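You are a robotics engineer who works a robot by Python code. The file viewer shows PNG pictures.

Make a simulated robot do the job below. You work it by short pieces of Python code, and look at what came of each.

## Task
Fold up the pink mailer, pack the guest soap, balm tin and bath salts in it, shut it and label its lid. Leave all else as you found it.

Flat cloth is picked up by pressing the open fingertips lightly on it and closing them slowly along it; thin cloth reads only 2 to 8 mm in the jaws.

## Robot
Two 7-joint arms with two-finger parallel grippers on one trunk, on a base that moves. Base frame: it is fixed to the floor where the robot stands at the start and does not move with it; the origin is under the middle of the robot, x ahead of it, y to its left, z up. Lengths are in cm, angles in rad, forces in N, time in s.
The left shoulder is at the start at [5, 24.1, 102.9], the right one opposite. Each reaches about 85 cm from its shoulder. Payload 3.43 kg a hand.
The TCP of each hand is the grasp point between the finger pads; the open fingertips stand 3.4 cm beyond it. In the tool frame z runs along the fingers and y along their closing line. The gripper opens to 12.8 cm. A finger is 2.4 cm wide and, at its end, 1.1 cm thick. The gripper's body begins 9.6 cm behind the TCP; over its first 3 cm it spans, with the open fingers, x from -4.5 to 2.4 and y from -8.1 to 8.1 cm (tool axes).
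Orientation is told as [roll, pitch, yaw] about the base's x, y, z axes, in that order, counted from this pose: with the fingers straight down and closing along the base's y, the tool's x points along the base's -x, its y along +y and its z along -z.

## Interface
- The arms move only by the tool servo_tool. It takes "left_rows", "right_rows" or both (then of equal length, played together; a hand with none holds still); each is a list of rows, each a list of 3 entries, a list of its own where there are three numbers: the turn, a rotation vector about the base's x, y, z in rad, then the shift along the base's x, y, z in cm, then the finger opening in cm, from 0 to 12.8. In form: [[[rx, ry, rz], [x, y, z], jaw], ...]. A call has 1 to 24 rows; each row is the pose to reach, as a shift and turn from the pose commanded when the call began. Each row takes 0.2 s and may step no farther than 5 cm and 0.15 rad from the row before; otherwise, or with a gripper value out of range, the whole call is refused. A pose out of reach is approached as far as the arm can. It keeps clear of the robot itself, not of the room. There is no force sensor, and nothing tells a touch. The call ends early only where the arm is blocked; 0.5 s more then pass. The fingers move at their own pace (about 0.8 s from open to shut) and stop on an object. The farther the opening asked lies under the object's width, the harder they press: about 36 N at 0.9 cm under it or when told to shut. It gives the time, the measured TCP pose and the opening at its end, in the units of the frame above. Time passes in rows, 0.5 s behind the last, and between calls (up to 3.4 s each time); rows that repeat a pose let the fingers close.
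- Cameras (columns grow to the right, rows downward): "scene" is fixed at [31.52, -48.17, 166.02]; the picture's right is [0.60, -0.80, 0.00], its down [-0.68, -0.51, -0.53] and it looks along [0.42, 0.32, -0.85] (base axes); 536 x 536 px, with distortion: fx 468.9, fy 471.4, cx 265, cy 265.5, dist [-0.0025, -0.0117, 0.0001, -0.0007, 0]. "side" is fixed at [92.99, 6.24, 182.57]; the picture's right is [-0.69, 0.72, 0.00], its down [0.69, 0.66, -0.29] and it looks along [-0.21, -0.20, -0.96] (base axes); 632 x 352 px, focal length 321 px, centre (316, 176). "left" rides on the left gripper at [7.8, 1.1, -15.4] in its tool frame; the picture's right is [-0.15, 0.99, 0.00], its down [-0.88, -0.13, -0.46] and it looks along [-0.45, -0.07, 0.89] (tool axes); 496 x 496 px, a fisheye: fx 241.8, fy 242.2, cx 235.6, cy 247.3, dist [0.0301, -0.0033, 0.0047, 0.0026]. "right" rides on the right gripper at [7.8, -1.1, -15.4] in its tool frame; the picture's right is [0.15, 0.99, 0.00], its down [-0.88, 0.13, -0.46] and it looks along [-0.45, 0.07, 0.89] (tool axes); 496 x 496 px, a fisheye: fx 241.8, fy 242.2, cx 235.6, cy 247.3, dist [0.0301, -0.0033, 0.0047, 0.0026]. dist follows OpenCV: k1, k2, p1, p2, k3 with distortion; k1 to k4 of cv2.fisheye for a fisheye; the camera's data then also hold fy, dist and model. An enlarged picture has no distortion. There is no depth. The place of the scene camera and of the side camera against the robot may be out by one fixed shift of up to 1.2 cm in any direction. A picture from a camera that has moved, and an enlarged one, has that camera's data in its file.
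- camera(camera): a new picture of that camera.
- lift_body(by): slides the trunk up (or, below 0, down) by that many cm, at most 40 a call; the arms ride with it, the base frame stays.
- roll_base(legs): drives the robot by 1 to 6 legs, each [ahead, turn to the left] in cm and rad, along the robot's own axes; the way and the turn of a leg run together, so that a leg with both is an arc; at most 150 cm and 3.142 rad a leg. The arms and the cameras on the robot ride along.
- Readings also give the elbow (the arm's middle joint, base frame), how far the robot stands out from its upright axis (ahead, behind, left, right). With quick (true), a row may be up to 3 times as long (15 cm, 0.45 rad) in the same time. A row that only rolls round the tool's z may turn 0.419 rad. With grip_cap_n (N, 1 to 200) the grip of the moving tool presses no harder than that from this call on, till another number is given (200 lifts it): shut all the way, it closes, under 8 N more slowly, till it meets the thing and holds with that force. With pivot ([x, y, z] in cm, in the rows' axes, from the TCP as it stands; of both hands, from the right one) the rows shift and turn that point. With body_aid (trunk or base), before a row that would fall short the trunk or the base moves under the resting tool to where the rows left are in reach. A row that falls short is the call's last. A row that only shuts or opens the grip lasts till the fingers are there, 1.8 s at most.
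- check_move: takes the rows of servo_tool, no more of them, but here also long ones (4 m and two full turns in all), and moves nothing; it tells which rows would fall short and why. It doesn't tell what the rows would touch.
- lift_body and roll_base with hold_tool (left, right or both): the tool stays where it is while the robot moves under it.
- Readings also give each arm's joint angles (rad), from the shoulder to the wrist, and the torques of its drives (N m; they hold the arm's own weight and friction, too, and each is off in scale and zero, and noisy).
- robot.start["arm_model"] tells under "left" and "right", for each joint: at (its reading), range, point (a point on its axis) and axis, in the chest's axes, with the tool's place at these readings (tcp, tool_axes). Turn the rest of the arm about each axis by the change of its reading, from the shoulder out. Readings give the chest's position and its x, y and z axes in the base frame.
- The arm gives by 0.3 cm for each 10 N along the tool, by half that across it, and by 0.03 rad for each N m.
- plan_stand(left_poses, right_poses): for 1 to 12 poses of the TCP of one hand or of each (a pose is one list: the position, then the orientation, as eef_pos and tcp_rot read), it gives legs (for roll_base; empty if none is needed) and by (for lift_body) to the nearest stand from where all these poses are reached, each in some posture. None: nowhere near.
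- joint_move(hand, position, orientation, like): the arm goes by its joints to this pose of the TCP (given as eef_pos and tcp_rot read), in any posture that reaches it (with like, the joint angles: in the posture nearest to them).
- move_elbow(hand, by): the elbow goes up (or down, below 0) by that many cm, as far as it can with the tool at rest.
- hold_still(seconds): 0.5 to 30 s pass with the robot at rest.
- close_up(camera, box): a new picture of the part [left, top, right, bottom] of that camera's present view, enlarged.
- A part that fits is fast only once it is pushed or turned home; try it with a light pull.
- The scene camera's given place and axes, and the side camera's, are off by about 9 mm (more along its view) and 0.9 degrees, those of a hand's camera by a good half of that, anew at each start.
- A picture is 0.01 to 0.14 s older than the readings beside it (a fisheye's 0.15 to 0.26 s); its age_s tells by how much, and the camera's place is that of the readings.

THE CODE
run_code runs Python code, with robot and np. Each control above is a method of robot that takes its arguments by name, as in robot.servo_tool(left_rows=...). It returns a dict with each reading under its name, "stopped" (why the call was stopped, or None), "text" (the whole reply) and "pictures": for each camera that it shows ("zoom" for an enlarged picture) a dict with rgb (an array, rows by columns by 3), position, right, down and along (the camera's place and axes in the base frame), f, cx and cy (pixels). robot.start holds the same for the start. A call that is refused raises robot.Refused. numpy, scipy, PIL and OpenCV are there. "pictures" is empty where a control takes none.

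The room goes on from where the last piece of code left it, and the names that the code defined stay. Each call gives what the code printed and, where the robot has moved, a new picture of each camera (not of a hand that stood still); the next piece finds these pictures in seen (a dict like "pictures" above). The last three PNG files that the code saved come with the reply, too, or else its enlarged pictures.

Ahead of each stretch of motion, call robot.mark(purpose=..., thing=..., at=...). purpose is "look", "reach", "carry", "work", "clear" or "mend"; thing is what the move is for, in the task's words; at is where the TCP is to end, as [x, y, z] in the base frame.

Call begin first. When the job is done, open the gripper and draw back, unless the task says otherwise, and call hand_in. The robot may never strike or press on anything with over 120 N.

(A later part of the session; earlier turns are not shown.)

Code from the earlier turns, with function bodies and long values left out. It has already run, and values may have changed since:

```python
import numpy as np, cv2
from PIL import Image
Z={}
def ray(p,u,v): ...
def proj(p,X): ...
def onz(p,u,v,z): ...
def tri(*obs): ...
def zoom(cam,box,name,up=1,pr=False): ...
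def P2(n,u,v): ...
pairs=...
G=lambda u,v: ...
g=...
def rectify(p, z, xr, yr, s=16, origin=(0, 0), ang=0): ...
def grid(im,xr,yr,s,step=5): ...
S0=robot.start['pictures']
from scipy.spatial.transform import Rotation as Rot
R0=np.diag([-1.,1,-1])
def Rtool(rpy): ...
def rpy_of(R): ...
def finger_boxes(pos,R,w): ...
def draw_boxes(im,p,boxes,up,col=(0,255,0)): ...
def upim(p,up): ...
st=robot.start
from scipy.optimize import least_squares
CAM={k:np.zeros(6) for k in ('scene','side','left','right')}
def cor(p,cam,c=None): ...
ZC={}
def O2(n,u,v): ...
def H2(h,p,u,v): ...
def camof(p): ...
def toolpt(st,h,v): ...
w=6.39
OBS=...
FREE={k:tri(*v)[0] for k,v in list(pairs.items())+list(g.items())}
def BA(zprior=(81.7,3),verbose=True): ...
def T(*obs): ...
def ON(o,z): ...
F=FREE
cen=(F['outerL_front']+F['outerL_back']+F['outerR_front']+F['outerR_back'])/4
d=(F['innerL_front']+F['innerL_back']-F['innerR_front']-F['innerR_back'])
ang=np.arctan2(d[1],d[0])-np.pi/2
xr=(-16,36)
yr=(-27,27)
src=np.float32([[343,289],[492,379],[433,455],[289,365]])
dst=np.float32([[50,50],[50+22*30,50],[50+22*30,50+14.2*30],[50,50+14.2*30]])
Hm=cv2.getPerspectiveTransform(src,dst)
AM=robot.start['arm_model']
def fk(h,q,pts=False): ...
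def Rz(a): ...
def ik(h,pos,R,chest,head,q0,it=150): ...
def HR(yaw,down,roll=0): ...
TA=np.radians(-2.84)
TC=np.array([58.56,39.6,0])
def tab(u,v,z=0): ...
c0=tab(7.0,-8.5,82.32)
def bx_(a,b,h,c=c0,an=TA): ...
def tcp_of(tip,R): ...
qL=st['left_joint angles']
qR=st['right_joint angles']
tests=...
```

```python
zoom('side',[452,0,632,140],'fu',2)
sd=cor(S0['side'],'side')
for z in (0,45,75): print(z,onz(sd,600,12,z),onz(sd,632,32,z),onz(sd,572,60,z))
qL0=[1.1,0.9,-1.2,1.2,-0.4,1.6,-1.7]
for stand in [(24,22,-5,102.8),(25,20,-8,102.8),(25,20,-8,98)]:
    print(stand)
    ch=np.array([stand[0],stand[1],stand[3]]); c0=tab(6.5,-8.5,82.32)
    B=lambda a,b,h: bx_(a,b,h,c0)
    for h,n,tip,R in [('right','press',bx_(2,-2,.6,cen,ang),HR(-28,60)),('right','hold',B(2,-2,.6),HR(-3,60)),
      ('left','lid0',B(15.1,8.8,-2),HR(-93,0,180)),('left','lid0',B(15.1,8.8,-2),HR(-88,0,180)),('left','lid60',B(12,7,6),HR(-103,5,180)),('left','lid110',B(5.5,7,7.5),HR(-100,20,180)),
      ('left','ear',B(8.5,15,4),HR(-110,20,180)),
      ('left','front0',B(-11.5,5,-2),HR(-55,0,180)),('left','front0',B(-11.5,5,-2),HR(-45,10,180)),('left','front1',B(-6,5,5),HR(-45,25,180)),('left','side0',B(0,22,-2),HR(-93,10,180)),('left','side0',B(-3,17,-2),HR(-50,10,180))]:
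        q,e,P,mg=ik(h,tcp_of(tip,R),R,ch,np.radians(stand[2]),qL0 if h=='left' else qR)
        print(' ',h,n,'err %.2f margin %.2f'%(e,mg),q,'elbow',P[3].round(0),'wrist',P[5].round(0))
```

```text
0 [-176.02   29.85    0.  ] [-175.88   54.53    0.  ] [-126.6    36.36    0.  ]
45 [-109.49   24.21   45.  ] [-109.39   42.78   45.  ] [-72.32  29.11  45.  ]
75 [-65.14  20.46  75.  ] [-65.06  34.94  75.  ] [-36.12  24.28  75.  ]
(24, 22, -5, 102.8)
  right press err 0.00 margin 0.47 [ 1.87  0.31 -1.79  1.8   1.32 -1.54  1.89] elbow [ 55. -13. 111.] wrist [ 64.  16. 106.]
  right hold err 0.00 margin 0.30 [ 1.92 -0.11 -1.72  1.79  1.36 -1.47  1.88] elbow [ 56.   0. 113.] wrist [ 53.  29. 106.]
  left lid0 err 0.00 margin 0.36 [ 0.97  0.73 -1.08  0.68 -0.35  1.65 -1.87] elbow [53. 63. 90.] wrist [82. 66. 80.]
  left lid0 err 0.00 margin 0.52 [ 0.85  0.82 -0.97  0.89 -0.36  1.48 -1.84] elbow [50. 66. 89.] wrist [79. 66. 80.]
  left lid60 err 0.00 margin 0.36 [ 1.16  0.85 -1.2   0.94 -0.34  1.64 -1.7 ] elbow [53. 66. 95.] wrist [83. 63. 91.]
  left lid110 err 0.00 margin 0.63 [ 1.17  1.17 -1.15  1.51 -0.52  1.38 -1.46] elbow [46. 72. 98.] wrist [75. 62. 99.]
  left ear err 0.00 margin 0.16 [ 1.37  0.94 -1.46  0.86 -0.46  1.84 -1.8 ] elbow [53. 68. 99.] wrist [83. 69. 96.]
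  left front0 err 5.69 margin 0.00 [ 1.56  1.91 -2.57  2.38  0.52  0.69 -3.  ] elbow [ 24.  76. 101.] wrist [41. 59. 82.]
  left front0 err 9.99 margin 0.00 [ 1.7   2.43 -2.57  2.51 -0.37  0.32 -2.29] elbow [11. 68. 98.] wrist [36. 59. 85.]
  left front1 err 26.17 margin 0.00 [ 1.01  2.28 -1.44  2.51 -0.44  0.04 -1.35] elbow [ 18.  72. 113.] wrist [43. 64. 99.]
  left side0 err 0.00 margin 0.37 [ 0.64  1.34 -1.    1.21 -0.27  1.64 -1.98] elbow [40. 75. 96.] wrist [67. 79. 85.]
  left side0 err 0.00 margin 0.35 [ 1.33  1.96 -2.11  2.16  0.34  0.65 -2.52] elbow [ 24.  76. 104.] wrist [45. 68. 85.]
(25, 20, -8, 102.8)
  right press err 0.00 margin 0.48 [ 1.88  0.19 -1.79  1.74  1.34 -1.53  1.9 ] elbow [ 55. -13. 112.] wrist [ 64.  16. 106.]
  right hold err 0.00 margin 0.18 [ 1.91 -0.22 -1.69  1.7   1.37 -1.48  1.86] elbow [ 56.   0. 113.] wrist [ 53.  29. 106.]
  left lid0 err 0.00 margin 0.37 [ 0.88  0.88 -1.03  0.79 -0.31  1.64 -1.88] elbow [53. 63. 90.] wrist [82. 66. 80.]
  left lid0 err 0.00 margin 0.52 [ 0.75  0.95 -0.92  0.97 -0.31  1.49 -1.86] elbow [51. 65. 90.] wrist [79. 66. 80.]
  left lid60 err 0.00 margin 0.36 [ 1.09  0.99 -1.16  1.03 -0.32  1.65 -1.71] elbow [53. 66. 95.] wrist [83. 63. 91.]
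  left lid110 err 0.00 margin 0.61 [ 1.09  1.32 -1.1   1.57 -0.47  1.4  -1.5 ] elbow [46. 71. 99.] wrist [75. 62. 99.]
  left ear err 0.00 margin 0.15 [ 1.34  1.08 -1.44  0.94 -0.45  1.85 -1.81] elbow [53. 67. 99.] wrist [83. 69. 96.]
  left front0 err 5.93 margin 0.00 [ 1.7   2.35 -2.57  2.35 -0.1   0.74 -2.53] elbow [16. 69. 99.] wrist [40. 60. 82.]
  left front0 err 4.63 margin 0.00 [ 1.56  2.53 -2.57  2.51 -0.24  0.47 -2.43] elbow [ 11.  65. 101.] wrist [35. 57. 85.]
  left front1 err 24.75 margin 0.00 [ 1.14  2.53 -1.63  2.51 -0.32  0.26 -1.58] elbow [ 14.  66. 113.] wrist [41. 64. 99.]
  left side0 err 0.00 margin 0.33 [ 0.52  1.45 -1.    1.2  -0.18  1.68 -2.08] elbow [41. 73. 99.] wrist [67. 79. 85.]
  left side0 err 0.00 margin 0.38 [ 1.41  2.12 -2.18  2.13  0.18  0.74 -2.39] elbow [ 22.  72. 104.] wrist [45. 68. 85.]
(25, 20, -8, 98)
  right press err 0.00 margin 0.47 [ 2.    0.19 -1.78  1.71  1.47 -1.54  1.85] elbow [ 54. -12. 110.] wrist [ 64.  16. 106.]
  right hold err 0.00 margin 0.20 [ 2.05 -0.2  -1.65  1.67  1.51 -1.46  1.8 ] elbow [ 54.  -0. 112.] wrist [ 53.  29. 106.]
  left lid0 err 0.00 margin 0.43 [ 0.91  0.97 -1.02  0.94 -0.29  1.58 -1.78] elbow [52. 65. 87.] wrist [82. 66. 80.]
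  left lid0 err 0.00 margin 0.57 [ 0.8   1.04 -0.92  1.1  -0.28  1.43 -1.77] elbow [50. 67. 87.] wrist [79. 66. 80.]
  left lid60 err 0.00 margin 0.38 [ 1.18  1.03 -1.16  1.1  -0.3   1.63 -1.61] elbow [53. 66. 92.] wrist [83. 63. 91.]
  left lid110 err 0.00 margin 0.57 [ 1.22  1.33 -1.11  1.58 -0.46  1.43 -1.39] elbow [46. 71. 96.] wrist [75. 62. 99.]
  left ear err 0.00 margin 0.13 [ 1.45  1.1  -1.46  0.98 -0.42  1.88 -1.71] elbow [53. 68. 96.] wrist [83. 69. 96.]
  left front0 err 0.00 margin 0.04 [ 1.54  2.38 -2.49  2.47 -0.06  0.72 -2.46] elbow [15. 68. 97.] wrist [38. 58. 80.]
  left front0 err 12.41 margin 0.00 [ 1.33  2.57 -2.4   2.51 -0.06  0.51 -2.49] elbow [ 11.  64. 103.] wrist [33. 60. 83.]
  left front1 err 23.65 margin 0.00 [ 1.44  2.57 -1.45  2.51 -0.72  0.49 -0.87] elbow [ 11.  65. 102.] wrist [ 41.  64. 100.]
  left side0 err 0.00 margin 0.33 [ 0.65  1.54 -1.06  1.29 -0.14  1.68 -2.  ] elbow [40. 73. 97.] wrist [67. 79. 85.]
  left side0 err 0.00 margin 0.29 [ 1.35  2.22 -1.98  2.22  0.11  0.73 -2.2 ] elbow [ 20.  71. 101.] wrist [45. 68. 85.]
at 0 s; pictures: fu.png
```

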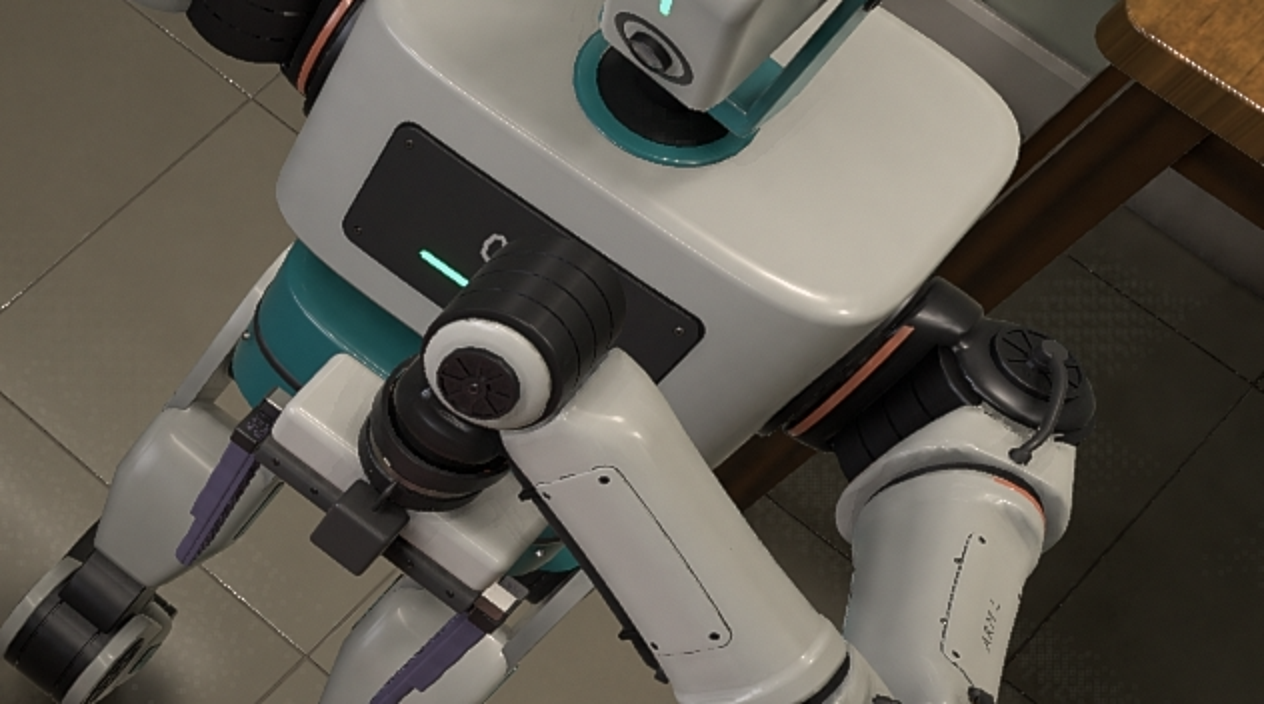

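```python
from scipy.spatial.transform import Slerp
from scipy.interpolate import PchipInterpolator
LAST=dict(robot.start); CMD={}
def sync(r=None,hands=('left','right')):
    r=r or LAST
    for h in hands: CMD[h]=[np.array(r[h+'_eef_pos'],float),Rtool(r[h+'_tcp_rot']),CMD[h][2] if h in CMD else 12.8]
sync()
def path(h,wps,v=4.0,w=0.13,n=None,start=None,smooth=True,ease=True):
    """wps: list of (tcp,R,jaw[,v]); returns list of (pos,R,jaw), one per row"""
    s0=start or CMD[h]; W=[tuple(s0[:3])]+[tuple(x[:3]) for x in wps]
    ts=[0]
    for i in range(1,len(W)):
        vi=wps[i-1][3] if len(wps[i-1])>3 else v
        d=np.linalg.norm(W[i][0]-W[i-1][0])/vi; a=Rot.from_matrix(W[i][1]@W[i-1][1].T).magnitude()/w
        ts.append(ts[-1]+max(d,a,1e-3))
    ts=np.array(ts); N=n or max(1,int(np.ceil(ts[-1]*(1.08 if ease else 1)-1e-6)))
    Ps=np.array([x[0] for x in W]); sl=Slerp(ts,Rot.from_matrix([x[1] for x in W]))
    f=PchipInterpolator(ts,Ps) if smooth and len(W)>2 else (lambda t:np.array([np.interp(t,ts,Ps[:,k]) for k in range(3)]))
    while True:
        u=np.arange(1,N+1)/N
        if ease and N>=5:
            sp=np.ones(N); sp[0]=.55; sp[-1]=.45; u=np.cumsum(sp)/sp.sum()
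        out=[(f(t),sl(t).as_matrix(),float(np.interp(t,ts,[x[2] for x in W]))) for t in np.minimum(u*ts[-1],ts[-1])]
        pr=[W[0]]+out
        if all(np.linalg.norm(b[0]-a[0])<4.95 and Rot.from_matrix(b[1]@a[1].T).magnitude()<0.148 for a,b in zip(pr,pr[1:])): return out
        N+=1
def rows_of(h,ps,base=None):
    p0,Rr,_=base or CMD[h]
    return [[[float(x) for x in Rot.from_matrix(R@Rr.T).as_rotvec()],[float(x) for x in p-p0],float(np.clip(j,0,12.8))] for p,R,j in ps]
def pad(ps,n): return list(ps)+[ps[-1]]*(n-len(ps))
def report(r,hands):
    for h in hands:
        p=np.array(r[h+'_eef_pos']); R=Rtool(r[h+'_tcp_rot'])
        print(h,'tcp',p,'dev',p-CMD[h][0],'rotdev',np.degrees(Rot.from_matrix(R@CMD[h][1].T).as_rotvec()).round(1),'w',r[h+'_width'],'q',np.array(r[h+'_joint angles']),'tq',np.array(r[h+'_joint torques']))
def play(left=None,right=None,**kw):
    global LAST
    D={h:p for h,p in (('left',left),('right',right)) if p}
    n=max(len(p) for p in D.values()); D={h:pad(p,n) for h,p in D.items()}
    k=int(np.ceil(n/24)); m=int(np.ceil(n/k))
    for i in range(0,n,m):
        r=robot.servo_tool(**{h+'_rows':rows_of(h,p[i:i+m]) for h,p in D.items()},**kw); LAST=r
        for h,p in D.items(): CMD[h]=list(p[i:i+m][-1])
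        if r['stopped']:
            print('STOPPED',r['stopped'],r['text'][:600]); report(r,D); sync(r,D); return r
    print('t',r['t'],'rows',n); report(r,('left','right')); return r
def check(left=None,right=None):
    D={h:p for h,p in (('left',left),('right',right)) if p}
    n=max(len(p) for p in D.values()); D={h:pad(p,n) for h,p in D.items()}
    idx=sorted(set(np.linspace(0,n-1,min(n,24)).round().astype(int)))
    r=robot.check_move(**{h+'_rows':rows_of(h,[p[i] for i in idx]) for h,p in D.items()})
    print(n,'rows:',r['text'][:700]); return r
def V(*a): return np.array(a,float)
pl=path('left',[(V(38,19,99),HR(-45,50,180),5),(V(32,28,92),HR(-70,10,180),0)])
pl=path('left',[(V(32,28,92),HR(-70,10,180),0)])
pr=path('right',[(V(48,-10,96),HR(-23,60),12)],n=len(pl))
check(pl,pr)
for stand in [(24,20,-5,102.8)]:
    ch=np.array([stand[0],stand[1],stand[3]]); c0=tab(6.5,-8.5,82.32)
    B=lambda a,b,h: bx_(a,b,h,c0)
    for h,n,tip,R in [('left','lid0',B(15.1,8.8,-2),HR(-91,0,180)),
      ('left','front0',B(-12,6,-2),HR(-70,0,180)),('left','front0',B(-12,6,-2),HR(-65,-5,180)),('left','front1',B(-6,5,5),HR(-75,20,180)),('left','front1',B(-6,5,5),HR(-70,5,180)),('left','fear',B(-8.3,15,4),HR(-70,15,180)),('left','fear',B(-2.3,10,4),HR(-70,15,180))]:
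        q,e,P,mg=ik(h,tcp_of(tip,R),R,ch,np.radians(stand[2]),qL0 if h=='left' else qR)
        print(' ',h,n,'err %.2f margin %.2f'%(e,mg),q,'elbow',P[3].round(0),'wrist',P[5].round(0))
```

```text
19 rows: every row is in reach
  left lid0 err 0.00 margin 0.36 [ 0.95  0.77 -1.07  0.69 -0.34  1.65 -1.88] elbow [52. 62. 90.] wrist [81. 66. 80.]
  left front0 err 0.00 margin 0.13 [ 0.71  1.74 -1.8   2.17  0.42  0.97 -2.87] elbow [ 31.  75. 105.] wrist [44. 63. 80.]
  left front0 err 1.38 margin 0.00 [ 0.7   1.68 -1.9   2.15  0.56  1.06 -3.  ] elbow [ 32.  75. 104.] wrist [42. 62. 78.]
  left front1 err 0.00 margin 0.19 [ 0.96  1.88 -1.32  2.33 -0.21  0.68 -1.73] elbow [ 28.  74. 108.] wrist [52. 61. 97.]
  left front1 err 0.00 margin 0.22 [ 1.05  1.85 -1.69  2.29  0.22  0.73 -2.32] elbow [ 28.  74. 106.] wrist [50. 61. 90.]
  left fear err 0.00 margin 0.40 [ 1.1   2.05 -1.64  2.12 -0.05  1.   -2.03] elbow [ 22.  73. 108.] wrist [48. 71. 93.]
  left fear err 0.00 margin 0.38 [ 0.95  1.85 -1.42  2.13 -0.01  0.78 -1.96] elbow [ 29.  74. 107.] wrist [54. 65. 93.]
at 0 s; pictures: scene, side
```

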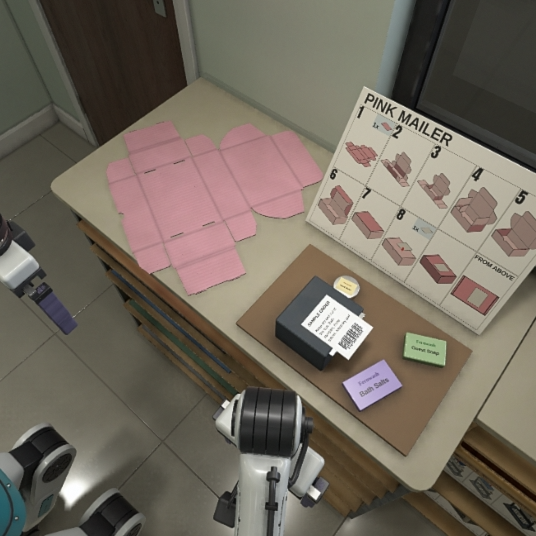

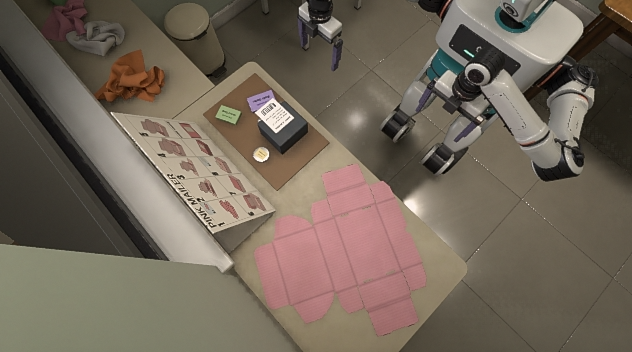

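```python
robot.mark(purpose='reach',thing='pink mailer',at=[73,9,92])
r=play(pl,pr)
r=robot.roll_base(legs=[[0,float(np.radians(48))],[22.7,0],[9.7,float(np.radians(-53))]]); LAST=r
print(r['text']); sync()
```

```text
t 4.5 rows 19
left tcp [31.95 28.03 91.97] dev [-0.05  0.03 -0.03] rotdev [-0.2  0.1  0.1] w 0.0 q [ 1.14  1.95 -1.51  2.15 -0.02  0.99 -1.9 ] tq [ 0.88  4.83  3.82 -0.44  0.75  0.23  0.03]
right tcp [ 48.04 -10.04  95.98] dev [ 0.04 -0.04 -0.02] rotdev [-0.   0.1  0.1] w 12.01 q [ 1.95  0.42 -1.55  1.86  1.44 -1.77  1.79] tq [11.27  0.73  5.11 -0.9  -0.42 -0.14 -0.1 ]
t: 10.9
left_eef_pos: [58.32, 45.16, 91.95]
left_tcp_rot: [0.014, 1.397, 1.844]
left_width: 0.0
left_joint angles: [1.173, 1.953, -1.536, 2.147, -0.033, 0.99, -1.888]
left_joint torques: [1.21, 5.78, 3.3, 0.17, 0.83, 0.14, 0.01]
left_elbow: [24.75, 73.94, 106.89]
right_eef_pos: [70.82, 5.78, 95.84]
right_tcp_rot: [-0.003, -0.522, -0.49]
right_width: 12.01
right_joint angles: [1.946, 0.421, -1.546, 1.866, 1.443, -1.775, 1.791]
right_joint torques: [11.73, 0.07, 4.82, -1.21, -0.42, -0.22, -0.1]
right_elbow: [52.4, -17.57, 113.78]
trunk travel left (down, up): [-20.0, 20.1]
robot x, y, heading: [23.94, 20.45, -0.096]
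stands out: [53.2, 28.0, 58.9, 40.3]
chest position: [23.98, 20.27, 102.98]
chest axes: [[0.9958, -0.0918, 0.0001], [0.0918, 0.9958, 0.0001], [-0.0001, -0.0001, 1.0]]
at 11 s; pictures: scene, right, left, side
```

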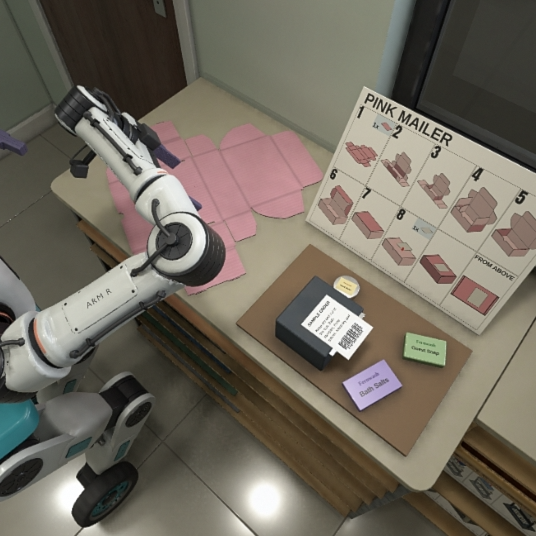

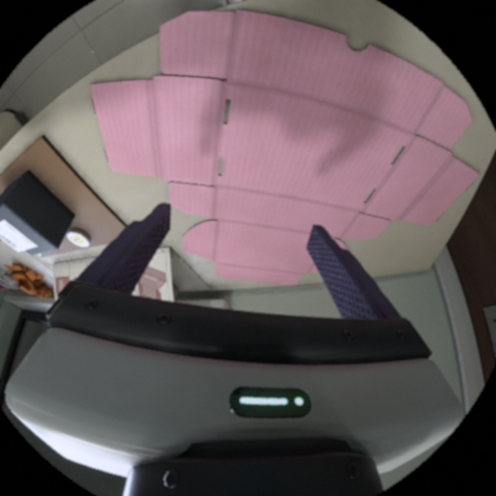

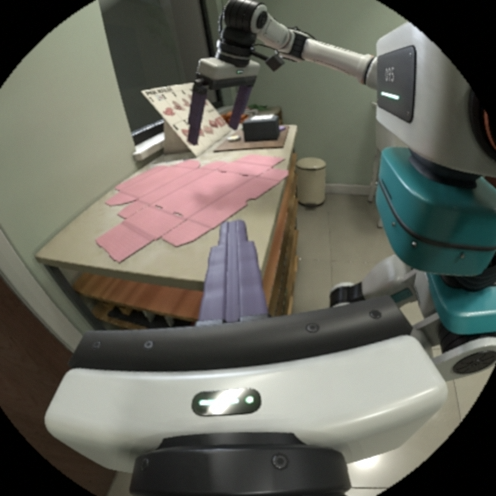

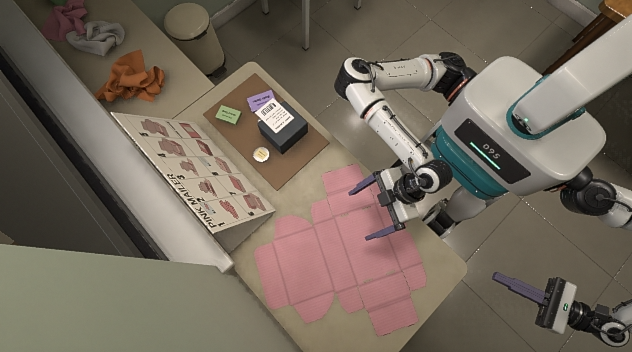

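```python
S1=dict(seen); R1=LAST
_z=zoom
def zoom(cam,box,name,up=1):
    p=_z(cam,box,name,up); ZC[name]=cam; return p
def hand_boxes(r=None):
    r=r or LAST; bx=[]
    for h in ('left','right'): bx+=finger_boxes(np.array(r[h+'_eef_pos']),Rtool(r[h+'_tcp_rot']),r[h+'_width'])
    return bx
zoom('side',[320,170,450,243],'e1',2); zoom('side',[480,255,590,317],'e2',2); zoom('scene',[130,130,220,220],'e3',2)
ims=[]
for n in ('e1','e2','e3'):
    im=upim(Z[n],2); draw_boxes(im,cor(Z[n],ZC[n]),hand_boxes(),2); ims.append(im)
Image.fromarray(np.vstack(ims[:2])).save('o1.png')
hs=[]
for h in ('right','left'):
    p=S1[h]; im=upim(p,3); draw_boxes(im,cor(p,h),hand_boxes(),3)
    for k in pairs:
        u,v=(proj(cor(p,h),FREE[k])[0]+.5)*3-.5; cv2.circle(im,(int(u),int(v)),2,(0,0,255),-1)
    hs.append(im)
Image.fromarray(hs[0][:900]).save('o2.png');Image.fromarray(hs[1][150:950,100:1000]).save('o3.png')
```

```text
at 11 s; pictures: o1.png, o2.png, o3.png
```

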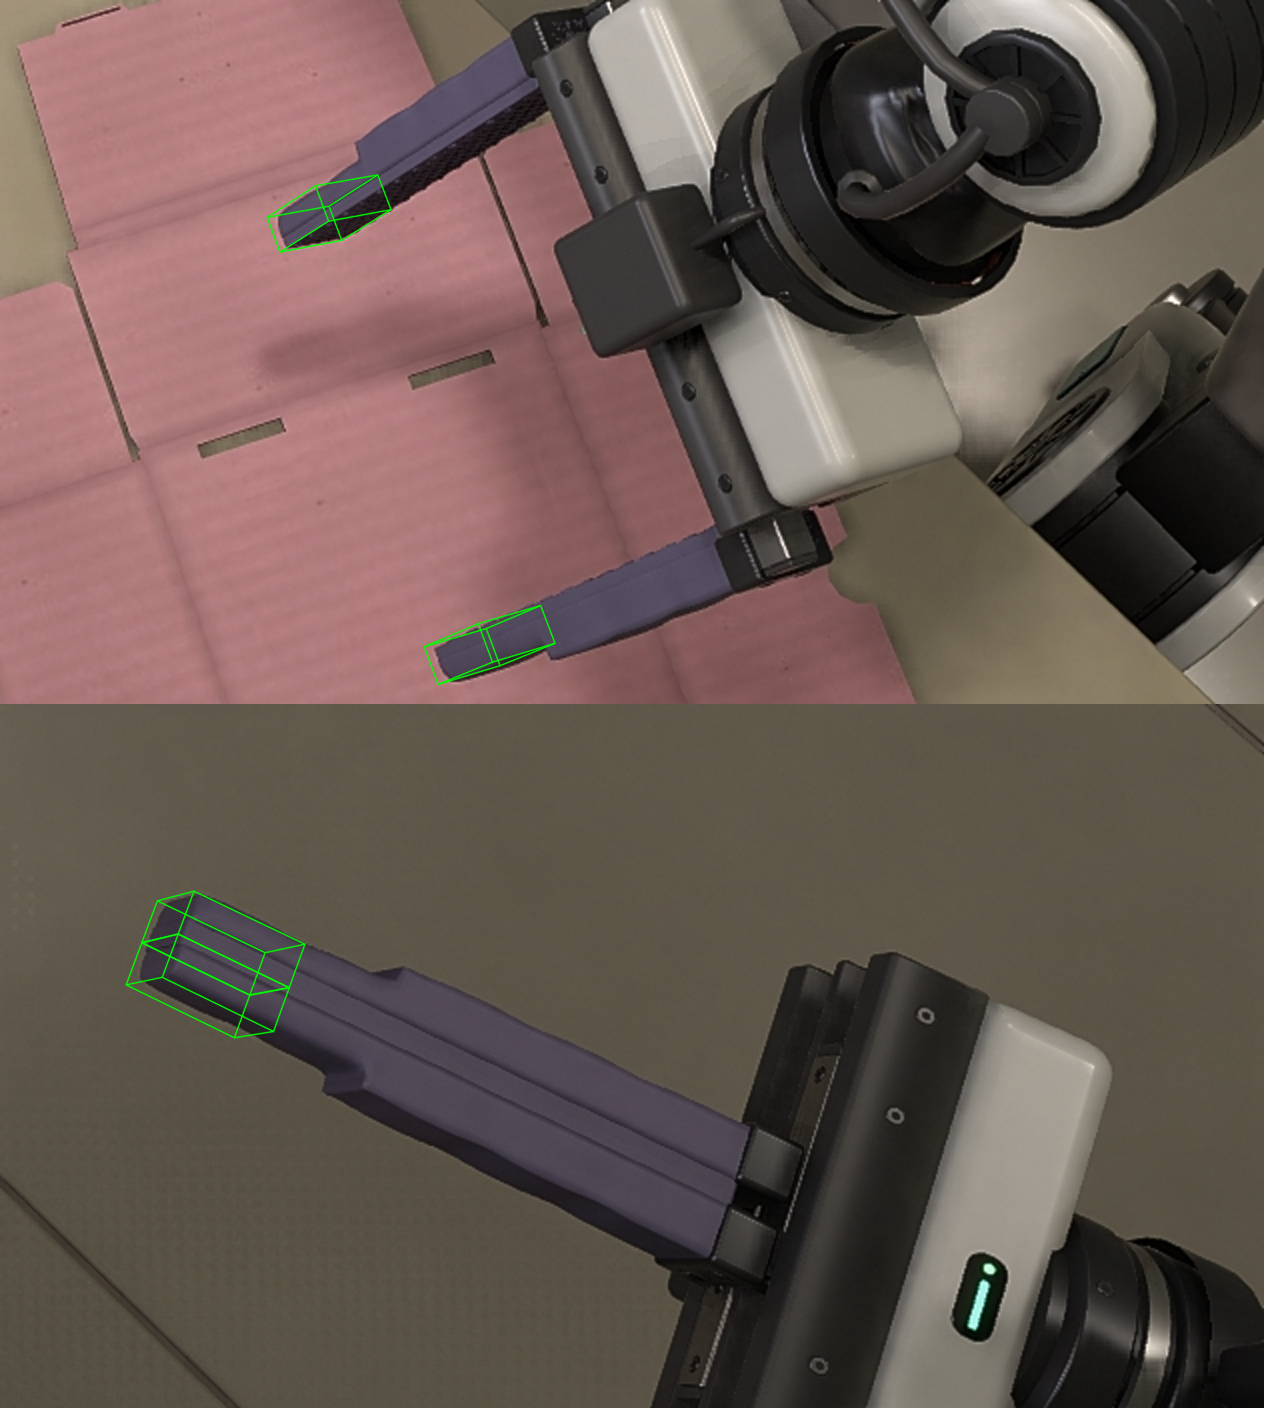

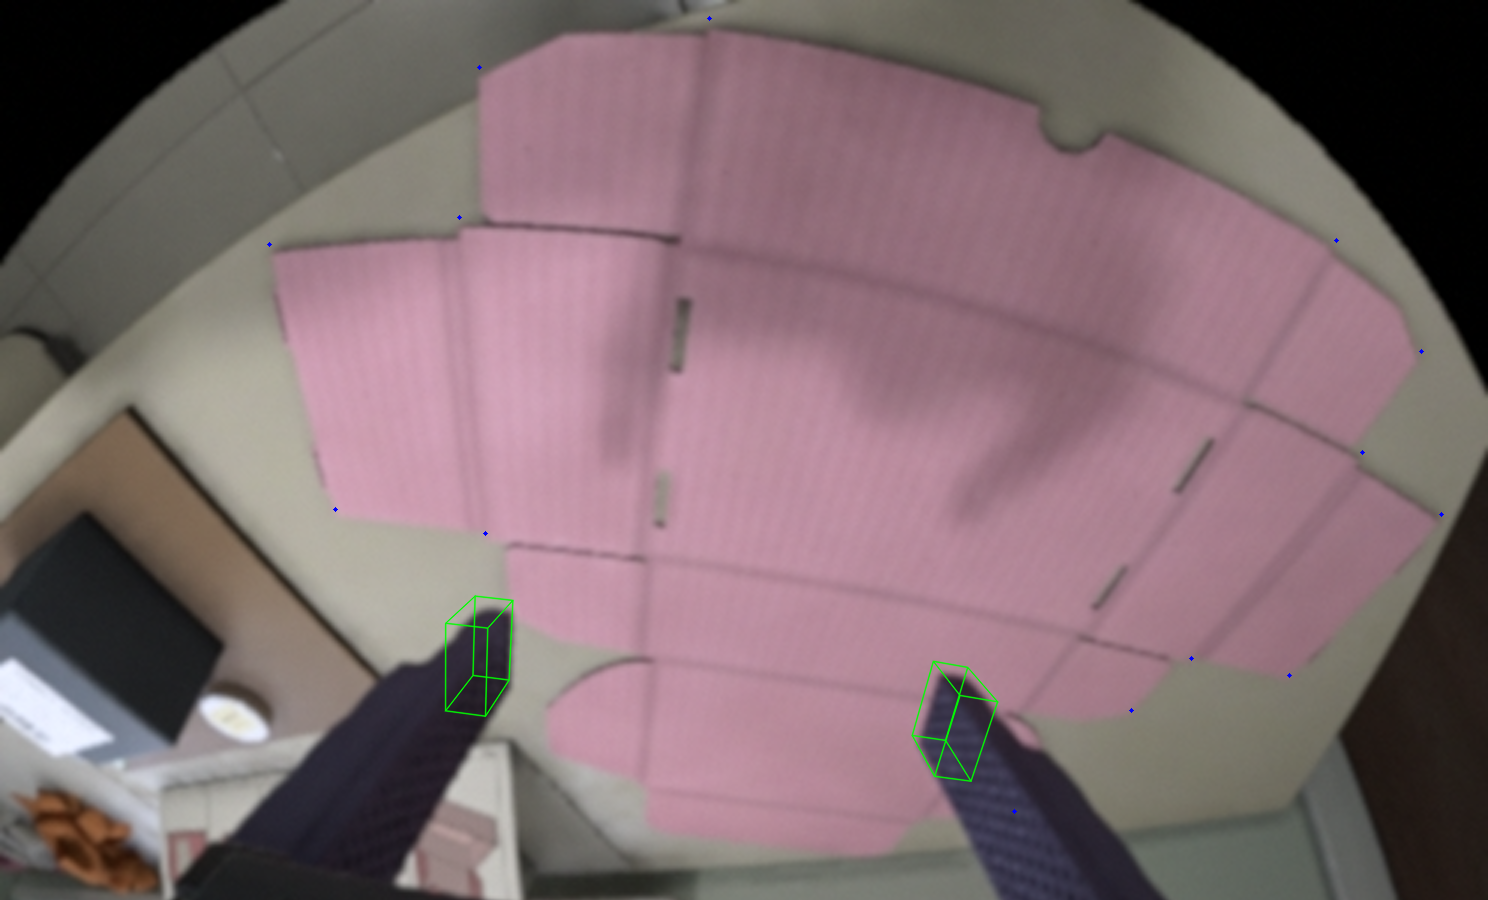

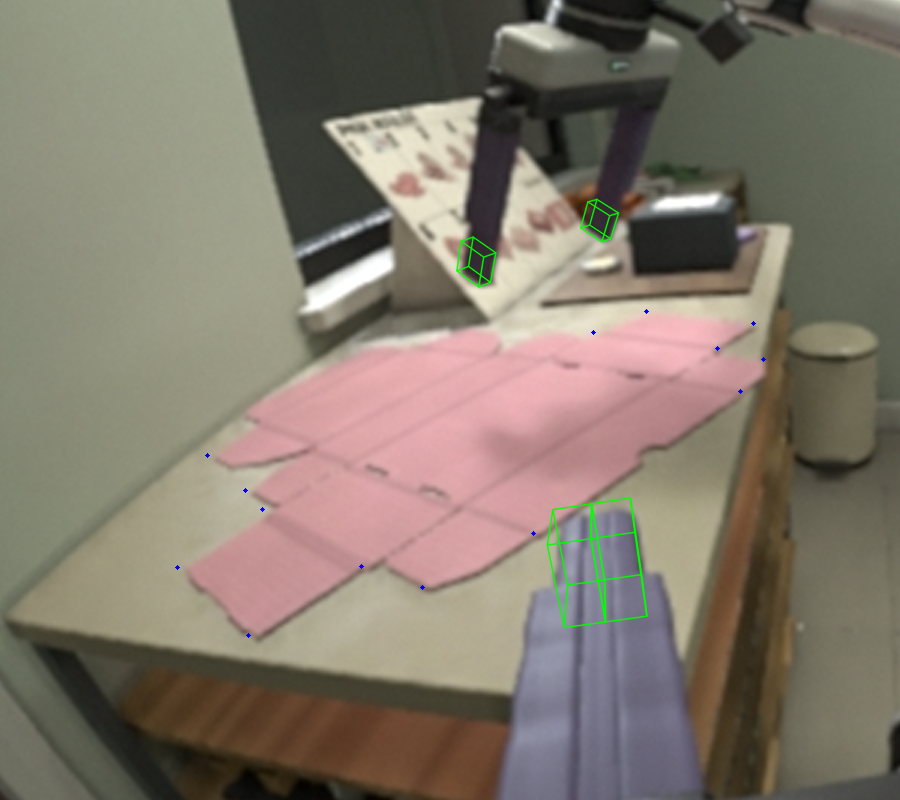

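```python
def H3(h,p,u,v,o=(0,0)): return (h,p,(u+o[0]+.5)/3-.5,(v+o[1]+.5)/3-.5)
for k,uv in dict(innerR_front=(272,253),outerR_front=(461,229),frontR_top=(710,31),earFR_c1=(480,78),frontL_top=(1331,251),earFL_c1=(1417,360),outerL_front=(1359,461),innerL_front=(1438,520),innerL_back=(1288,678),innerR_back=(335,513)).items():
    OBS.append(('plane',k,H3('right',S1['right'],*uv),0.7))
for k,uv in dict(innerL_front=(254,637),innerL_back=(187,572),earFL_c1=(428,588),dustL_tip=(214,458),earBL_c1=(252,493),innerR_front=(757,326),earFR_c1=(767,362)).items():
    OBS.append(('plane',k,H3('left',S1['left'],*uv,(100,150)),0.8))
OBS+=[('known',toolpt(R1,'left',[0,0,3.4]),O2('e2',163,237),1.5),
 ('known',toolpt(R1,'right',[-1,6.5,3.35]),O2('e1',443,663),1.5),('known',toolpt(R1,'right',[-1,-6.5,3.35]),O2('e1',281,232),1.5),
 ('known',toolpt(R1,'left',[1.0,0,3.35]),H3('left',S1['left'],594,511,(100,150)),1.2),
 ('known',toolpt(R1,'right',[1.0,6.45,3.35]),H3('right',S1['right'],952,674),1.2),('known',toolpt(R1,'right',[1.0,-6.45,3.35]),H3('right',S1['right'],495,607),1.2)]
ZB=BA()
F=FREE
cen=(F['outerL_front']+F['outerL_back']+F['outerR_front']+F['outerR_back'])/4
d=(F['innerL_front']+F['innerL_back']-F['innerR_front']-F['innerR_back'])
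ang=np.arctan2(d[1],d[0])-np.pi/2
print(cen,np.degrees(ang),np.linalg.norm(d)/2)
E=[ON(o,ZB-.2) for o in (O2('d1',500,0),O2('d1',1235,704),O2('d2',1264,241),O2('d2',860,704))]; print(E)
```

```text
free matFL side [-1.44 -0.08]
grid (0, 1) left [1.18 0.04]
known [ 40.93 -46.53  91.26] right [1.45 5.01]
plane innerL_back left [-1.08 -0.99]
known [74.57 11.08 92.42] right [-2.46  1.22]
known [68.48 -0.29 92.45] right [1.65 2.15]
cost 30.26196478577434 grid/zb [35.97  1.54 -0.05 60.38 82.28] -2.897305326363561 sd zb 0.07424357119728577 sd xy [0.09 0.09]
scene [-0.05 -0.81 -0.38] [-0.56 -0.71  1.09]
side [0.16 0.35 0.03] [0.78 0.59 0.87]
left [-0.17  0.35  0.63] [ 0.   -0.26 -0.84]
right [ 0.26 -0.09 -0.23] [-0.4   0.25 -0.26]
[74.66 12.02 82.28] -28.218632251832144 50.0609412465575
[array([ 56.06, -10.17,  82.08]), array([58.12, 30.07, 82.08]), array([63.7 , 39.26, 82.08]), array([86.61, 38.13, 82.08])]
at 11 s; pictures: none, as the robot has not moved
```

```python
Rh=HR(np.degrees(ang),60)
pA=bx_(0.25,-2,3.45,cen,ang)
robot.mark(purpose='reach',thing='pink mailer',at=[float(x) for x in pA])
pr=path('right',[(pA+V(-.3,0,2.0),Rh,12,3.5),(pA+V(0,0,.3),Rh,12,1.0),(pA+V(0,0,-.2),Rh,12,.3)])
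r=play(right=pr)
```

```text
t 12.4 rows 7
left tcp [58.32 45.15 91.96] dev [ 0.   -0.01  0.01] rotdev [-0.1 -0.   0.1] w 0.0 q [ 1.17  1.95 -1.54  2.15 -0.03  0.99 -1.89] tq [ 1.19  4.6   3.35 -0.12  0.82  0.12 -0.02]
right tcp [74.02  9.96 85.87] dev [ 0.09 -0.18  0.34] rotdev [-0.  -0.1 -0.1] w 12.0 q [ 1.77  0.27 -1.69  1.76  1.25 -1.64  1.88] tq [11.46  0.25  4.38  0.24  0.07 -0.1  -0.07]
at 12 s; pictures: scene, right, side
```

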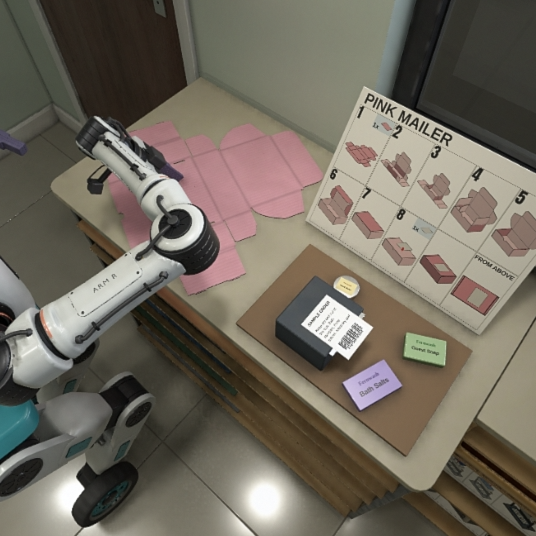

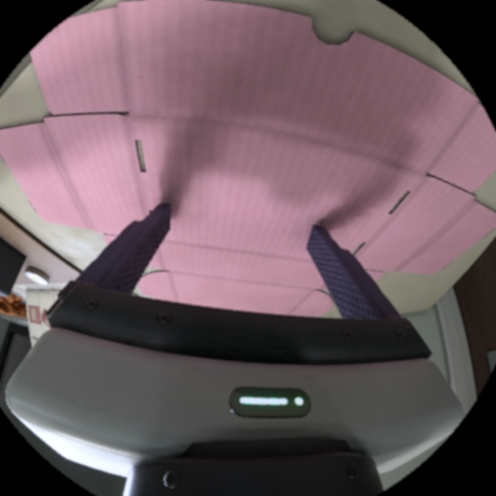

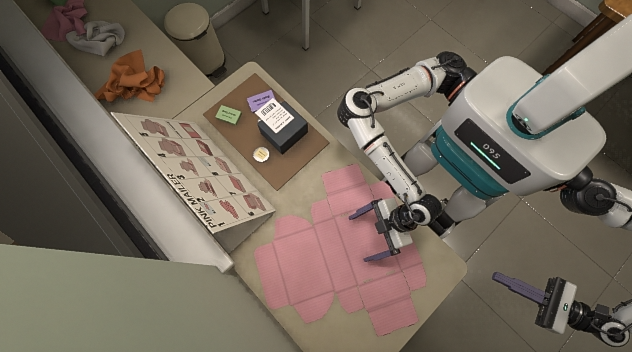

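```python
zoom('right',[120,140,370,290],'t1',2)
zoom('left',[130,120,290,240],'t2',2)
print(LAST['text'])
```

```text
t: 12.4
left_eef_pos: [58.32, 45.15, 91.96]
left_tcp_rot: [0.012, 1.399, 1.844]
left_width: 0.0
left_joint angles: [1.173, 1.953, -1.536, 2.147, -0.033, 0.99, -1.888]
left_joint torques: [1.19, 4.6, 3.35, -0.12, 0.82, 0.12, -0.02]
left_elbow: [24.75, 73.94, 106.89]
right_eef_pos: [74.02, 9.96, 85.87]
right_tcp_rot: [0.001, -0.526, -0.495]
right_width: 12.0
right_joint angles: [1.773, 0.269, -1.688, 1.758, 1.251, -1.635, 1.878]
right_joint torques: [11.46, 0.25, 4.38, 0.24, 0.07, -0.1, -0.07]
right_elbow: [55.8, -13.29, 109.03]
right joints allow a turn about the tool's z of: [1.222, -4.887]
trunk travel left (down, up): [-20.0, 20.1]
robot x, y, heading: [23.95, 20.45, -0.096]
stands out: [55.9, 28.0, 58.9, 35.7]
chest position: [23.98, 20.27, 102.99]
chest axes: [[0.9957, -0.0922, 0.0003], [0.0922, 0.9957, 0.0001], [-0.0003, 0.0, 1.0]]
at 12 s; pictures: t1.png, t2.png
```

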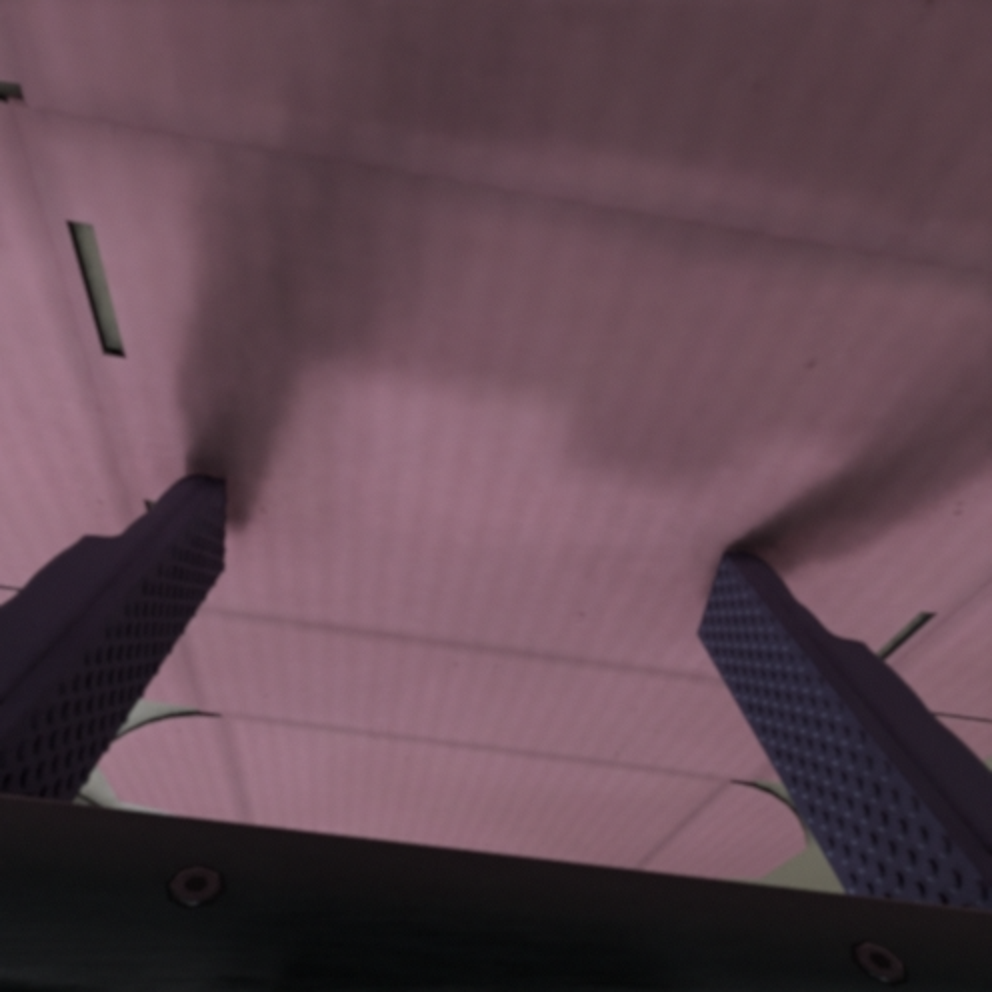

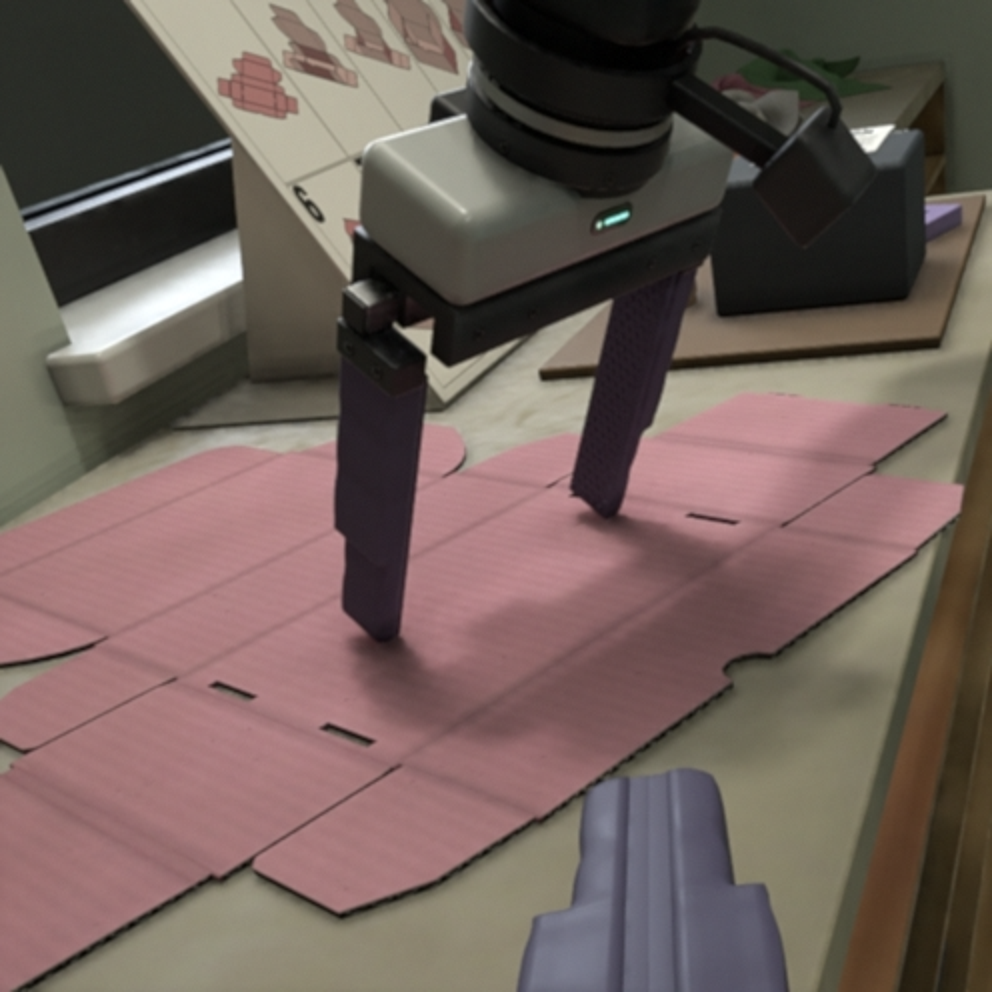

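```python
# --- model of the blank, for overlays and clearance
def TR(R=np.eye(3),t=(0,0,0)):
    M=np.eye(4);M[:3,:3]=R;M[:3,3]=t;return M
def hinge(p,ax,deg):
    R=Rot.from_rotvec(np.array(ax,float)*np.radians(deg)).as_matrix(); p=np.array([p[0],p[1],-0.1]); return TR(R,p-R@p)
ANG=dict(F=0,B=0,lid=0,tuck=0,dL=0,dR=0,eFL=0,eFR=0,eBL=0,eBR=0,oL=0,oR=0,rL=0,rR=0,iL=0,iR=0)
def panels(A=None,c=None,an=None,**kw):
    A=dict(A or ANG,**kw); c=BOX[0] if c is None else c; an=BOX[1] if an is None else an
    M0=TR(Rz(an),c) if np.ndim(an)==0 else TR(an,c); P={}
    P['base']=(M0,[(-6.9,-10.8),(6.9,-10.8),(6.9,10.8),(-6.9,10.8)])
    MF=M0@hinge((-6.9,0),(0,1,0),A['F']); MB=M0@hinge((6.9,0),(0,-1,0),A['B'])
    P['F']=(MF,[(-6.9,-10.5),(-13.8,-10.5),(-13.8,10.5),(-6.9,10.5)])
    P['B']=(MB,[(6.9,-10.5),(13.85,-10.5),(13.85,10.5),(6.9,10.5)])
    ML=MB@hinge((13.85,0),(0,-1,0),A['lid'])
    P['lid']=(ML,[(13.85,-9.75),(27.15,-9.75),(27.15,9.75),(13.85,9.75)])
    P['tuck']=(ML@hinge((27.15,0),(0,-1,0),A['tuck']),[(27.15,-9.3),(31.4,-9.3),(32.85,-8.7),(33.45,-7.3),(33.45,7.3),(32.85,8.7),(31.4,9.3),(27.15,9.3)])
    for s,n in ((1,'L'),(-1,'R')):
        ear=[(7.2,10.5),(7.2,16.6),(7.6,17),(11.9,17),(13.25,14.4),(13.55,10.5)]
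        P['eF'+n]=(MF@hinge((0,s*10.5),(s,0,0),A['eF'+n]),[(-a,s*b) for a,b in ear])
        P['eB'+n]=(MB@hinge((0,s*10.5),(s,0,0),A['eB'+n]),[(a,s*b) for a,b in ear])
        P['d'+n]=(ML@hinge((0,s*9.75),(s,0,0),A['d'+n]),[(a,s*b) for a,b in [(14,9.75),(14.3,11),(15.1,12.3),(17,14.1),(19.7,15.75),(24.35,15.75),(26.45,9.75)]])
        Mo=M0@hinge((0,s*10.8),(s,0,0),A['o'+n]); Mr=Mo@hinge((0,s*17.65),(s,0,0),A['r'+n]); Mi=Mr@hinge((0,s*18.3),(s,0,0),A['i'+n])
        P['o'+n]=(Mo,[(-7,s*10.8),(-7,s*17.65),(7,s*17.65),(7,s*10.8)])
        P['r'+n]=(Mr,[(-6.65,s*17.65),(-6.65,s*18.3),(6.65,s*18.3),(6.65,s*17.65)])
        P['i'+n]=(Mi,[(a,s*b) for a,b in [(-6.62,18.3),(-6.3,25.05),(-4.9,25.05),(-4.7,25.4),(-2.5,25.4),(-2.3,25.05),(2.3,25.05),(2.5,25.4),(4.7,25.4),(4.9,25.05),(6.3,25.05),(6.62,18.3)]])
    return P
def xf(M,pts,h=-0.1):
    q=np.array([[p[0],p[1],h] for p in pts]); return q@M[:3,:3].T+M[:3,3]
_SC={}
def samples(poly):
    key=tuple(poly)
    if key not in _SC:
        Q=np.array(poly,np.float32); out=[]
        for a,b in zip(Q,np.roll(Q,-1,0)): out+=[a+(b-a)*t for t in np.linspace(0,1,int(np.linalg.norm(b-a)/.25)+2)]
        for x in np.arange(Q[:,0].min(),Q[:,0].max(),.4):
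            for y in np.arange(Q[:,1].min(),Q[:,1].max(),.4):
                if cv2.pointPolygonTest(Q,(float(x),float(y)),False)>0: out.append((x,y))
        _SC[key]=np.array([[p[0],p[1],-0.1] for p in out])
    return _SC[key]
def hand_parts(h,w):
    P={}; cy=1.1 if h=='left' else -1.1
    for s,n in ((1,'+'),(-1,'-')):
        P['tip'+n]=((0,s*(w/2+.55),1.55),(1.15,.55,1.85)); P['fing'+n]=((0,s*(w/2+.82),-3.65),(1.3,.82,3.35)); P['mount'+n]=((0,s*(w/2+.85),-8.2),(1.5,.85,1.3))
    P['body']=((0,0,-11.3),(2.5,6.6,3.3)); P['plug']=((-3.9,0,-12.6),(1.4,1.6,2.0)); P['wrist']=((0,0,-21),(4.0,4.0,6.5)); P['cam']=((7.0,cy,-16.8),(3.0,1.7,2.3))
    return P
def sdf(pts,c,hs):
    q=np.abs(pts-np.array(c))-np.array(hs); return np.linalg.norm(np.maximum(q,0),axis=1)+np.minimum(q.max(1),0)
def clear(h,pose,P,lim=1.0):
    p,R,w=pose; out=[]
    for n,(M,poly) in P.items():
        X=((samples(poly)@M[:3,:3].T+M[:3,3])-p)@R
        for k,(c,hs) in hand_parts(h,w).items():
            d=sdf(X,c,hs).min()-0.1
            if d<lim: out.append((round(float(d),2),k,n))
    return sorted(out)
def hand_pts(h,pose):
    p,R,w=pose; O={}
    for k,(c,hs) in hand_parts(h,w).items():
        gr=np.stack(np.meshgrid(*[np.linspace(-x,x,max(2,int(2*x/.7)+1)) for x in hs]),-1).reshape(-1,3); O[k]=(gr+c)@R.T+p
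    return O
def handgap(pl_,pr_):
    A=hand_pts('left',pl_); best=(99,)
    for k,X in A.items():
        Y=(X-pr_[0])@pr_[1]
        for k2,(c,hs) in hand_parts('right',pr_[2]).items():
            d=sdf(Y,c,hs).min()
            if d<best[0]: best=(round(float(d),1),k,k2)
    return best
def tablegap(h,pose):
    best=(99,)
    for k,X in hand_pts(h,pose).items():
        d=sdf((X-TC)@Rz(TA),(26,-50.5,ZB-.2-1.5),(26,50.5,1.5)).min()
        if d<best[0]: best=(round(float(d),2),k)
    return best
def overlay(p,cam,up=2,P=None,hands=True,col=(0,0,255)):
    q=cor(p,cam); im=upim(p,up)
    for n,(M,poly) in (P or panels()).items():
        X=xf(M,poly); X=np.concatenate([np.linspace(a,b,8) for a,b in zip(X,np.roll(X,-1,0))])
        if ((X-q['position'])@q['along']).min()<1: continue
        uv=(proj(q,X)+.5)*up-.5
        cv2.polylines(im,[(uv*16).round().astype(np.int32)],True,col,1,cv2.LINE_AA,4)
    if hands: draw_boxes(im,q,[b for b in hand_boxes() if ((b-q['position'])@q['along']).min()>1],up)
    return im
def save(im,n): Image.fromarray(im).save(n+'.png')
BOX=[cen+Rz(ang)@V(0,0,0),ang]
def B(a,b,h): return BOX[0]+Rz(BOX[1])@V(a,b,h)
def toB(X): return (np.array(X)-BOX[0])@Rz(BOX[1])
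def HB(yaw,down,roll=0): return HR(yaw+np.degrees(BOX[1]),down,roll)
def tip(a,b,h,R,j=0,*v): return (tcp_of(B(a,b,h),R),R,j)+v
TA=np.radians(-2.88); TC=V(58.6,39.5,0)
c1=tab(6.8,-8.5,ZB); print(c1)
p0,Rr,_=CMD['right']; off=Rz(-ang)@(p0-cen); off[2]-=0.12
def dragpose(t):
    a=ang+(TA-ang)*t; c=cen+(c1-cen)*t; return (c+Rz(a)@off,Rz(a-ang)@Rr,12)
pr=path('right',[dragpose(0.0)+(0.15,)]+[dragpose(t) for t in (0.15,0.3,0.45)],v=1.8,smooth=False)
RL=HR(-72,2,170); pL=tcp_of(bx_(-17.5,9,-1.9,c1,TA),RL)
pl=path('left',[(pL+V(1,2,5),RL,0)],n=len(pr))
check(pl,pr)
robot.mark(purpose='carry',thing='pink mailer',at=[float(x) for x in dragpose(1)[0]])
r=play(pl,pr)
BOX=[cen+(c1-cen)*.45,ang+(TA-ang)*.45]
zoom('side',[230,150,480,352],'w',2); save(overlay(Z['w'],'side'),'o1')
```

```text
[64.96 30.67 82.28]
7 rows: every row is in reach
t 14.3 rows 7
left tcp [47.97 45.86 85.44] dev [ 0.08  0.09 -0.06] rotdev [-0.   0.   0.4] w 0.0 q [ 1.12  2.11 -2.02  2.21  0.07  1.13 -2.29] tq [-2.42  4.9   1.92  1.14  0.5   0.71  0.08]
right tcp [69.99 18.35 85.72] dev [ 0.03 -0.08  0.31] rotdev [-0.1 -0.5 -0.6] w 12.01 q [ 1.77  0.09 -1.66  1.78  1.25 -1.63  1.9 ] tq [ 9.08 -0.92  3.94  0.81  0.73  0.54 -0.13]
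at 14 s; pictures: scene, right, left, side, w.png, o1.png
```

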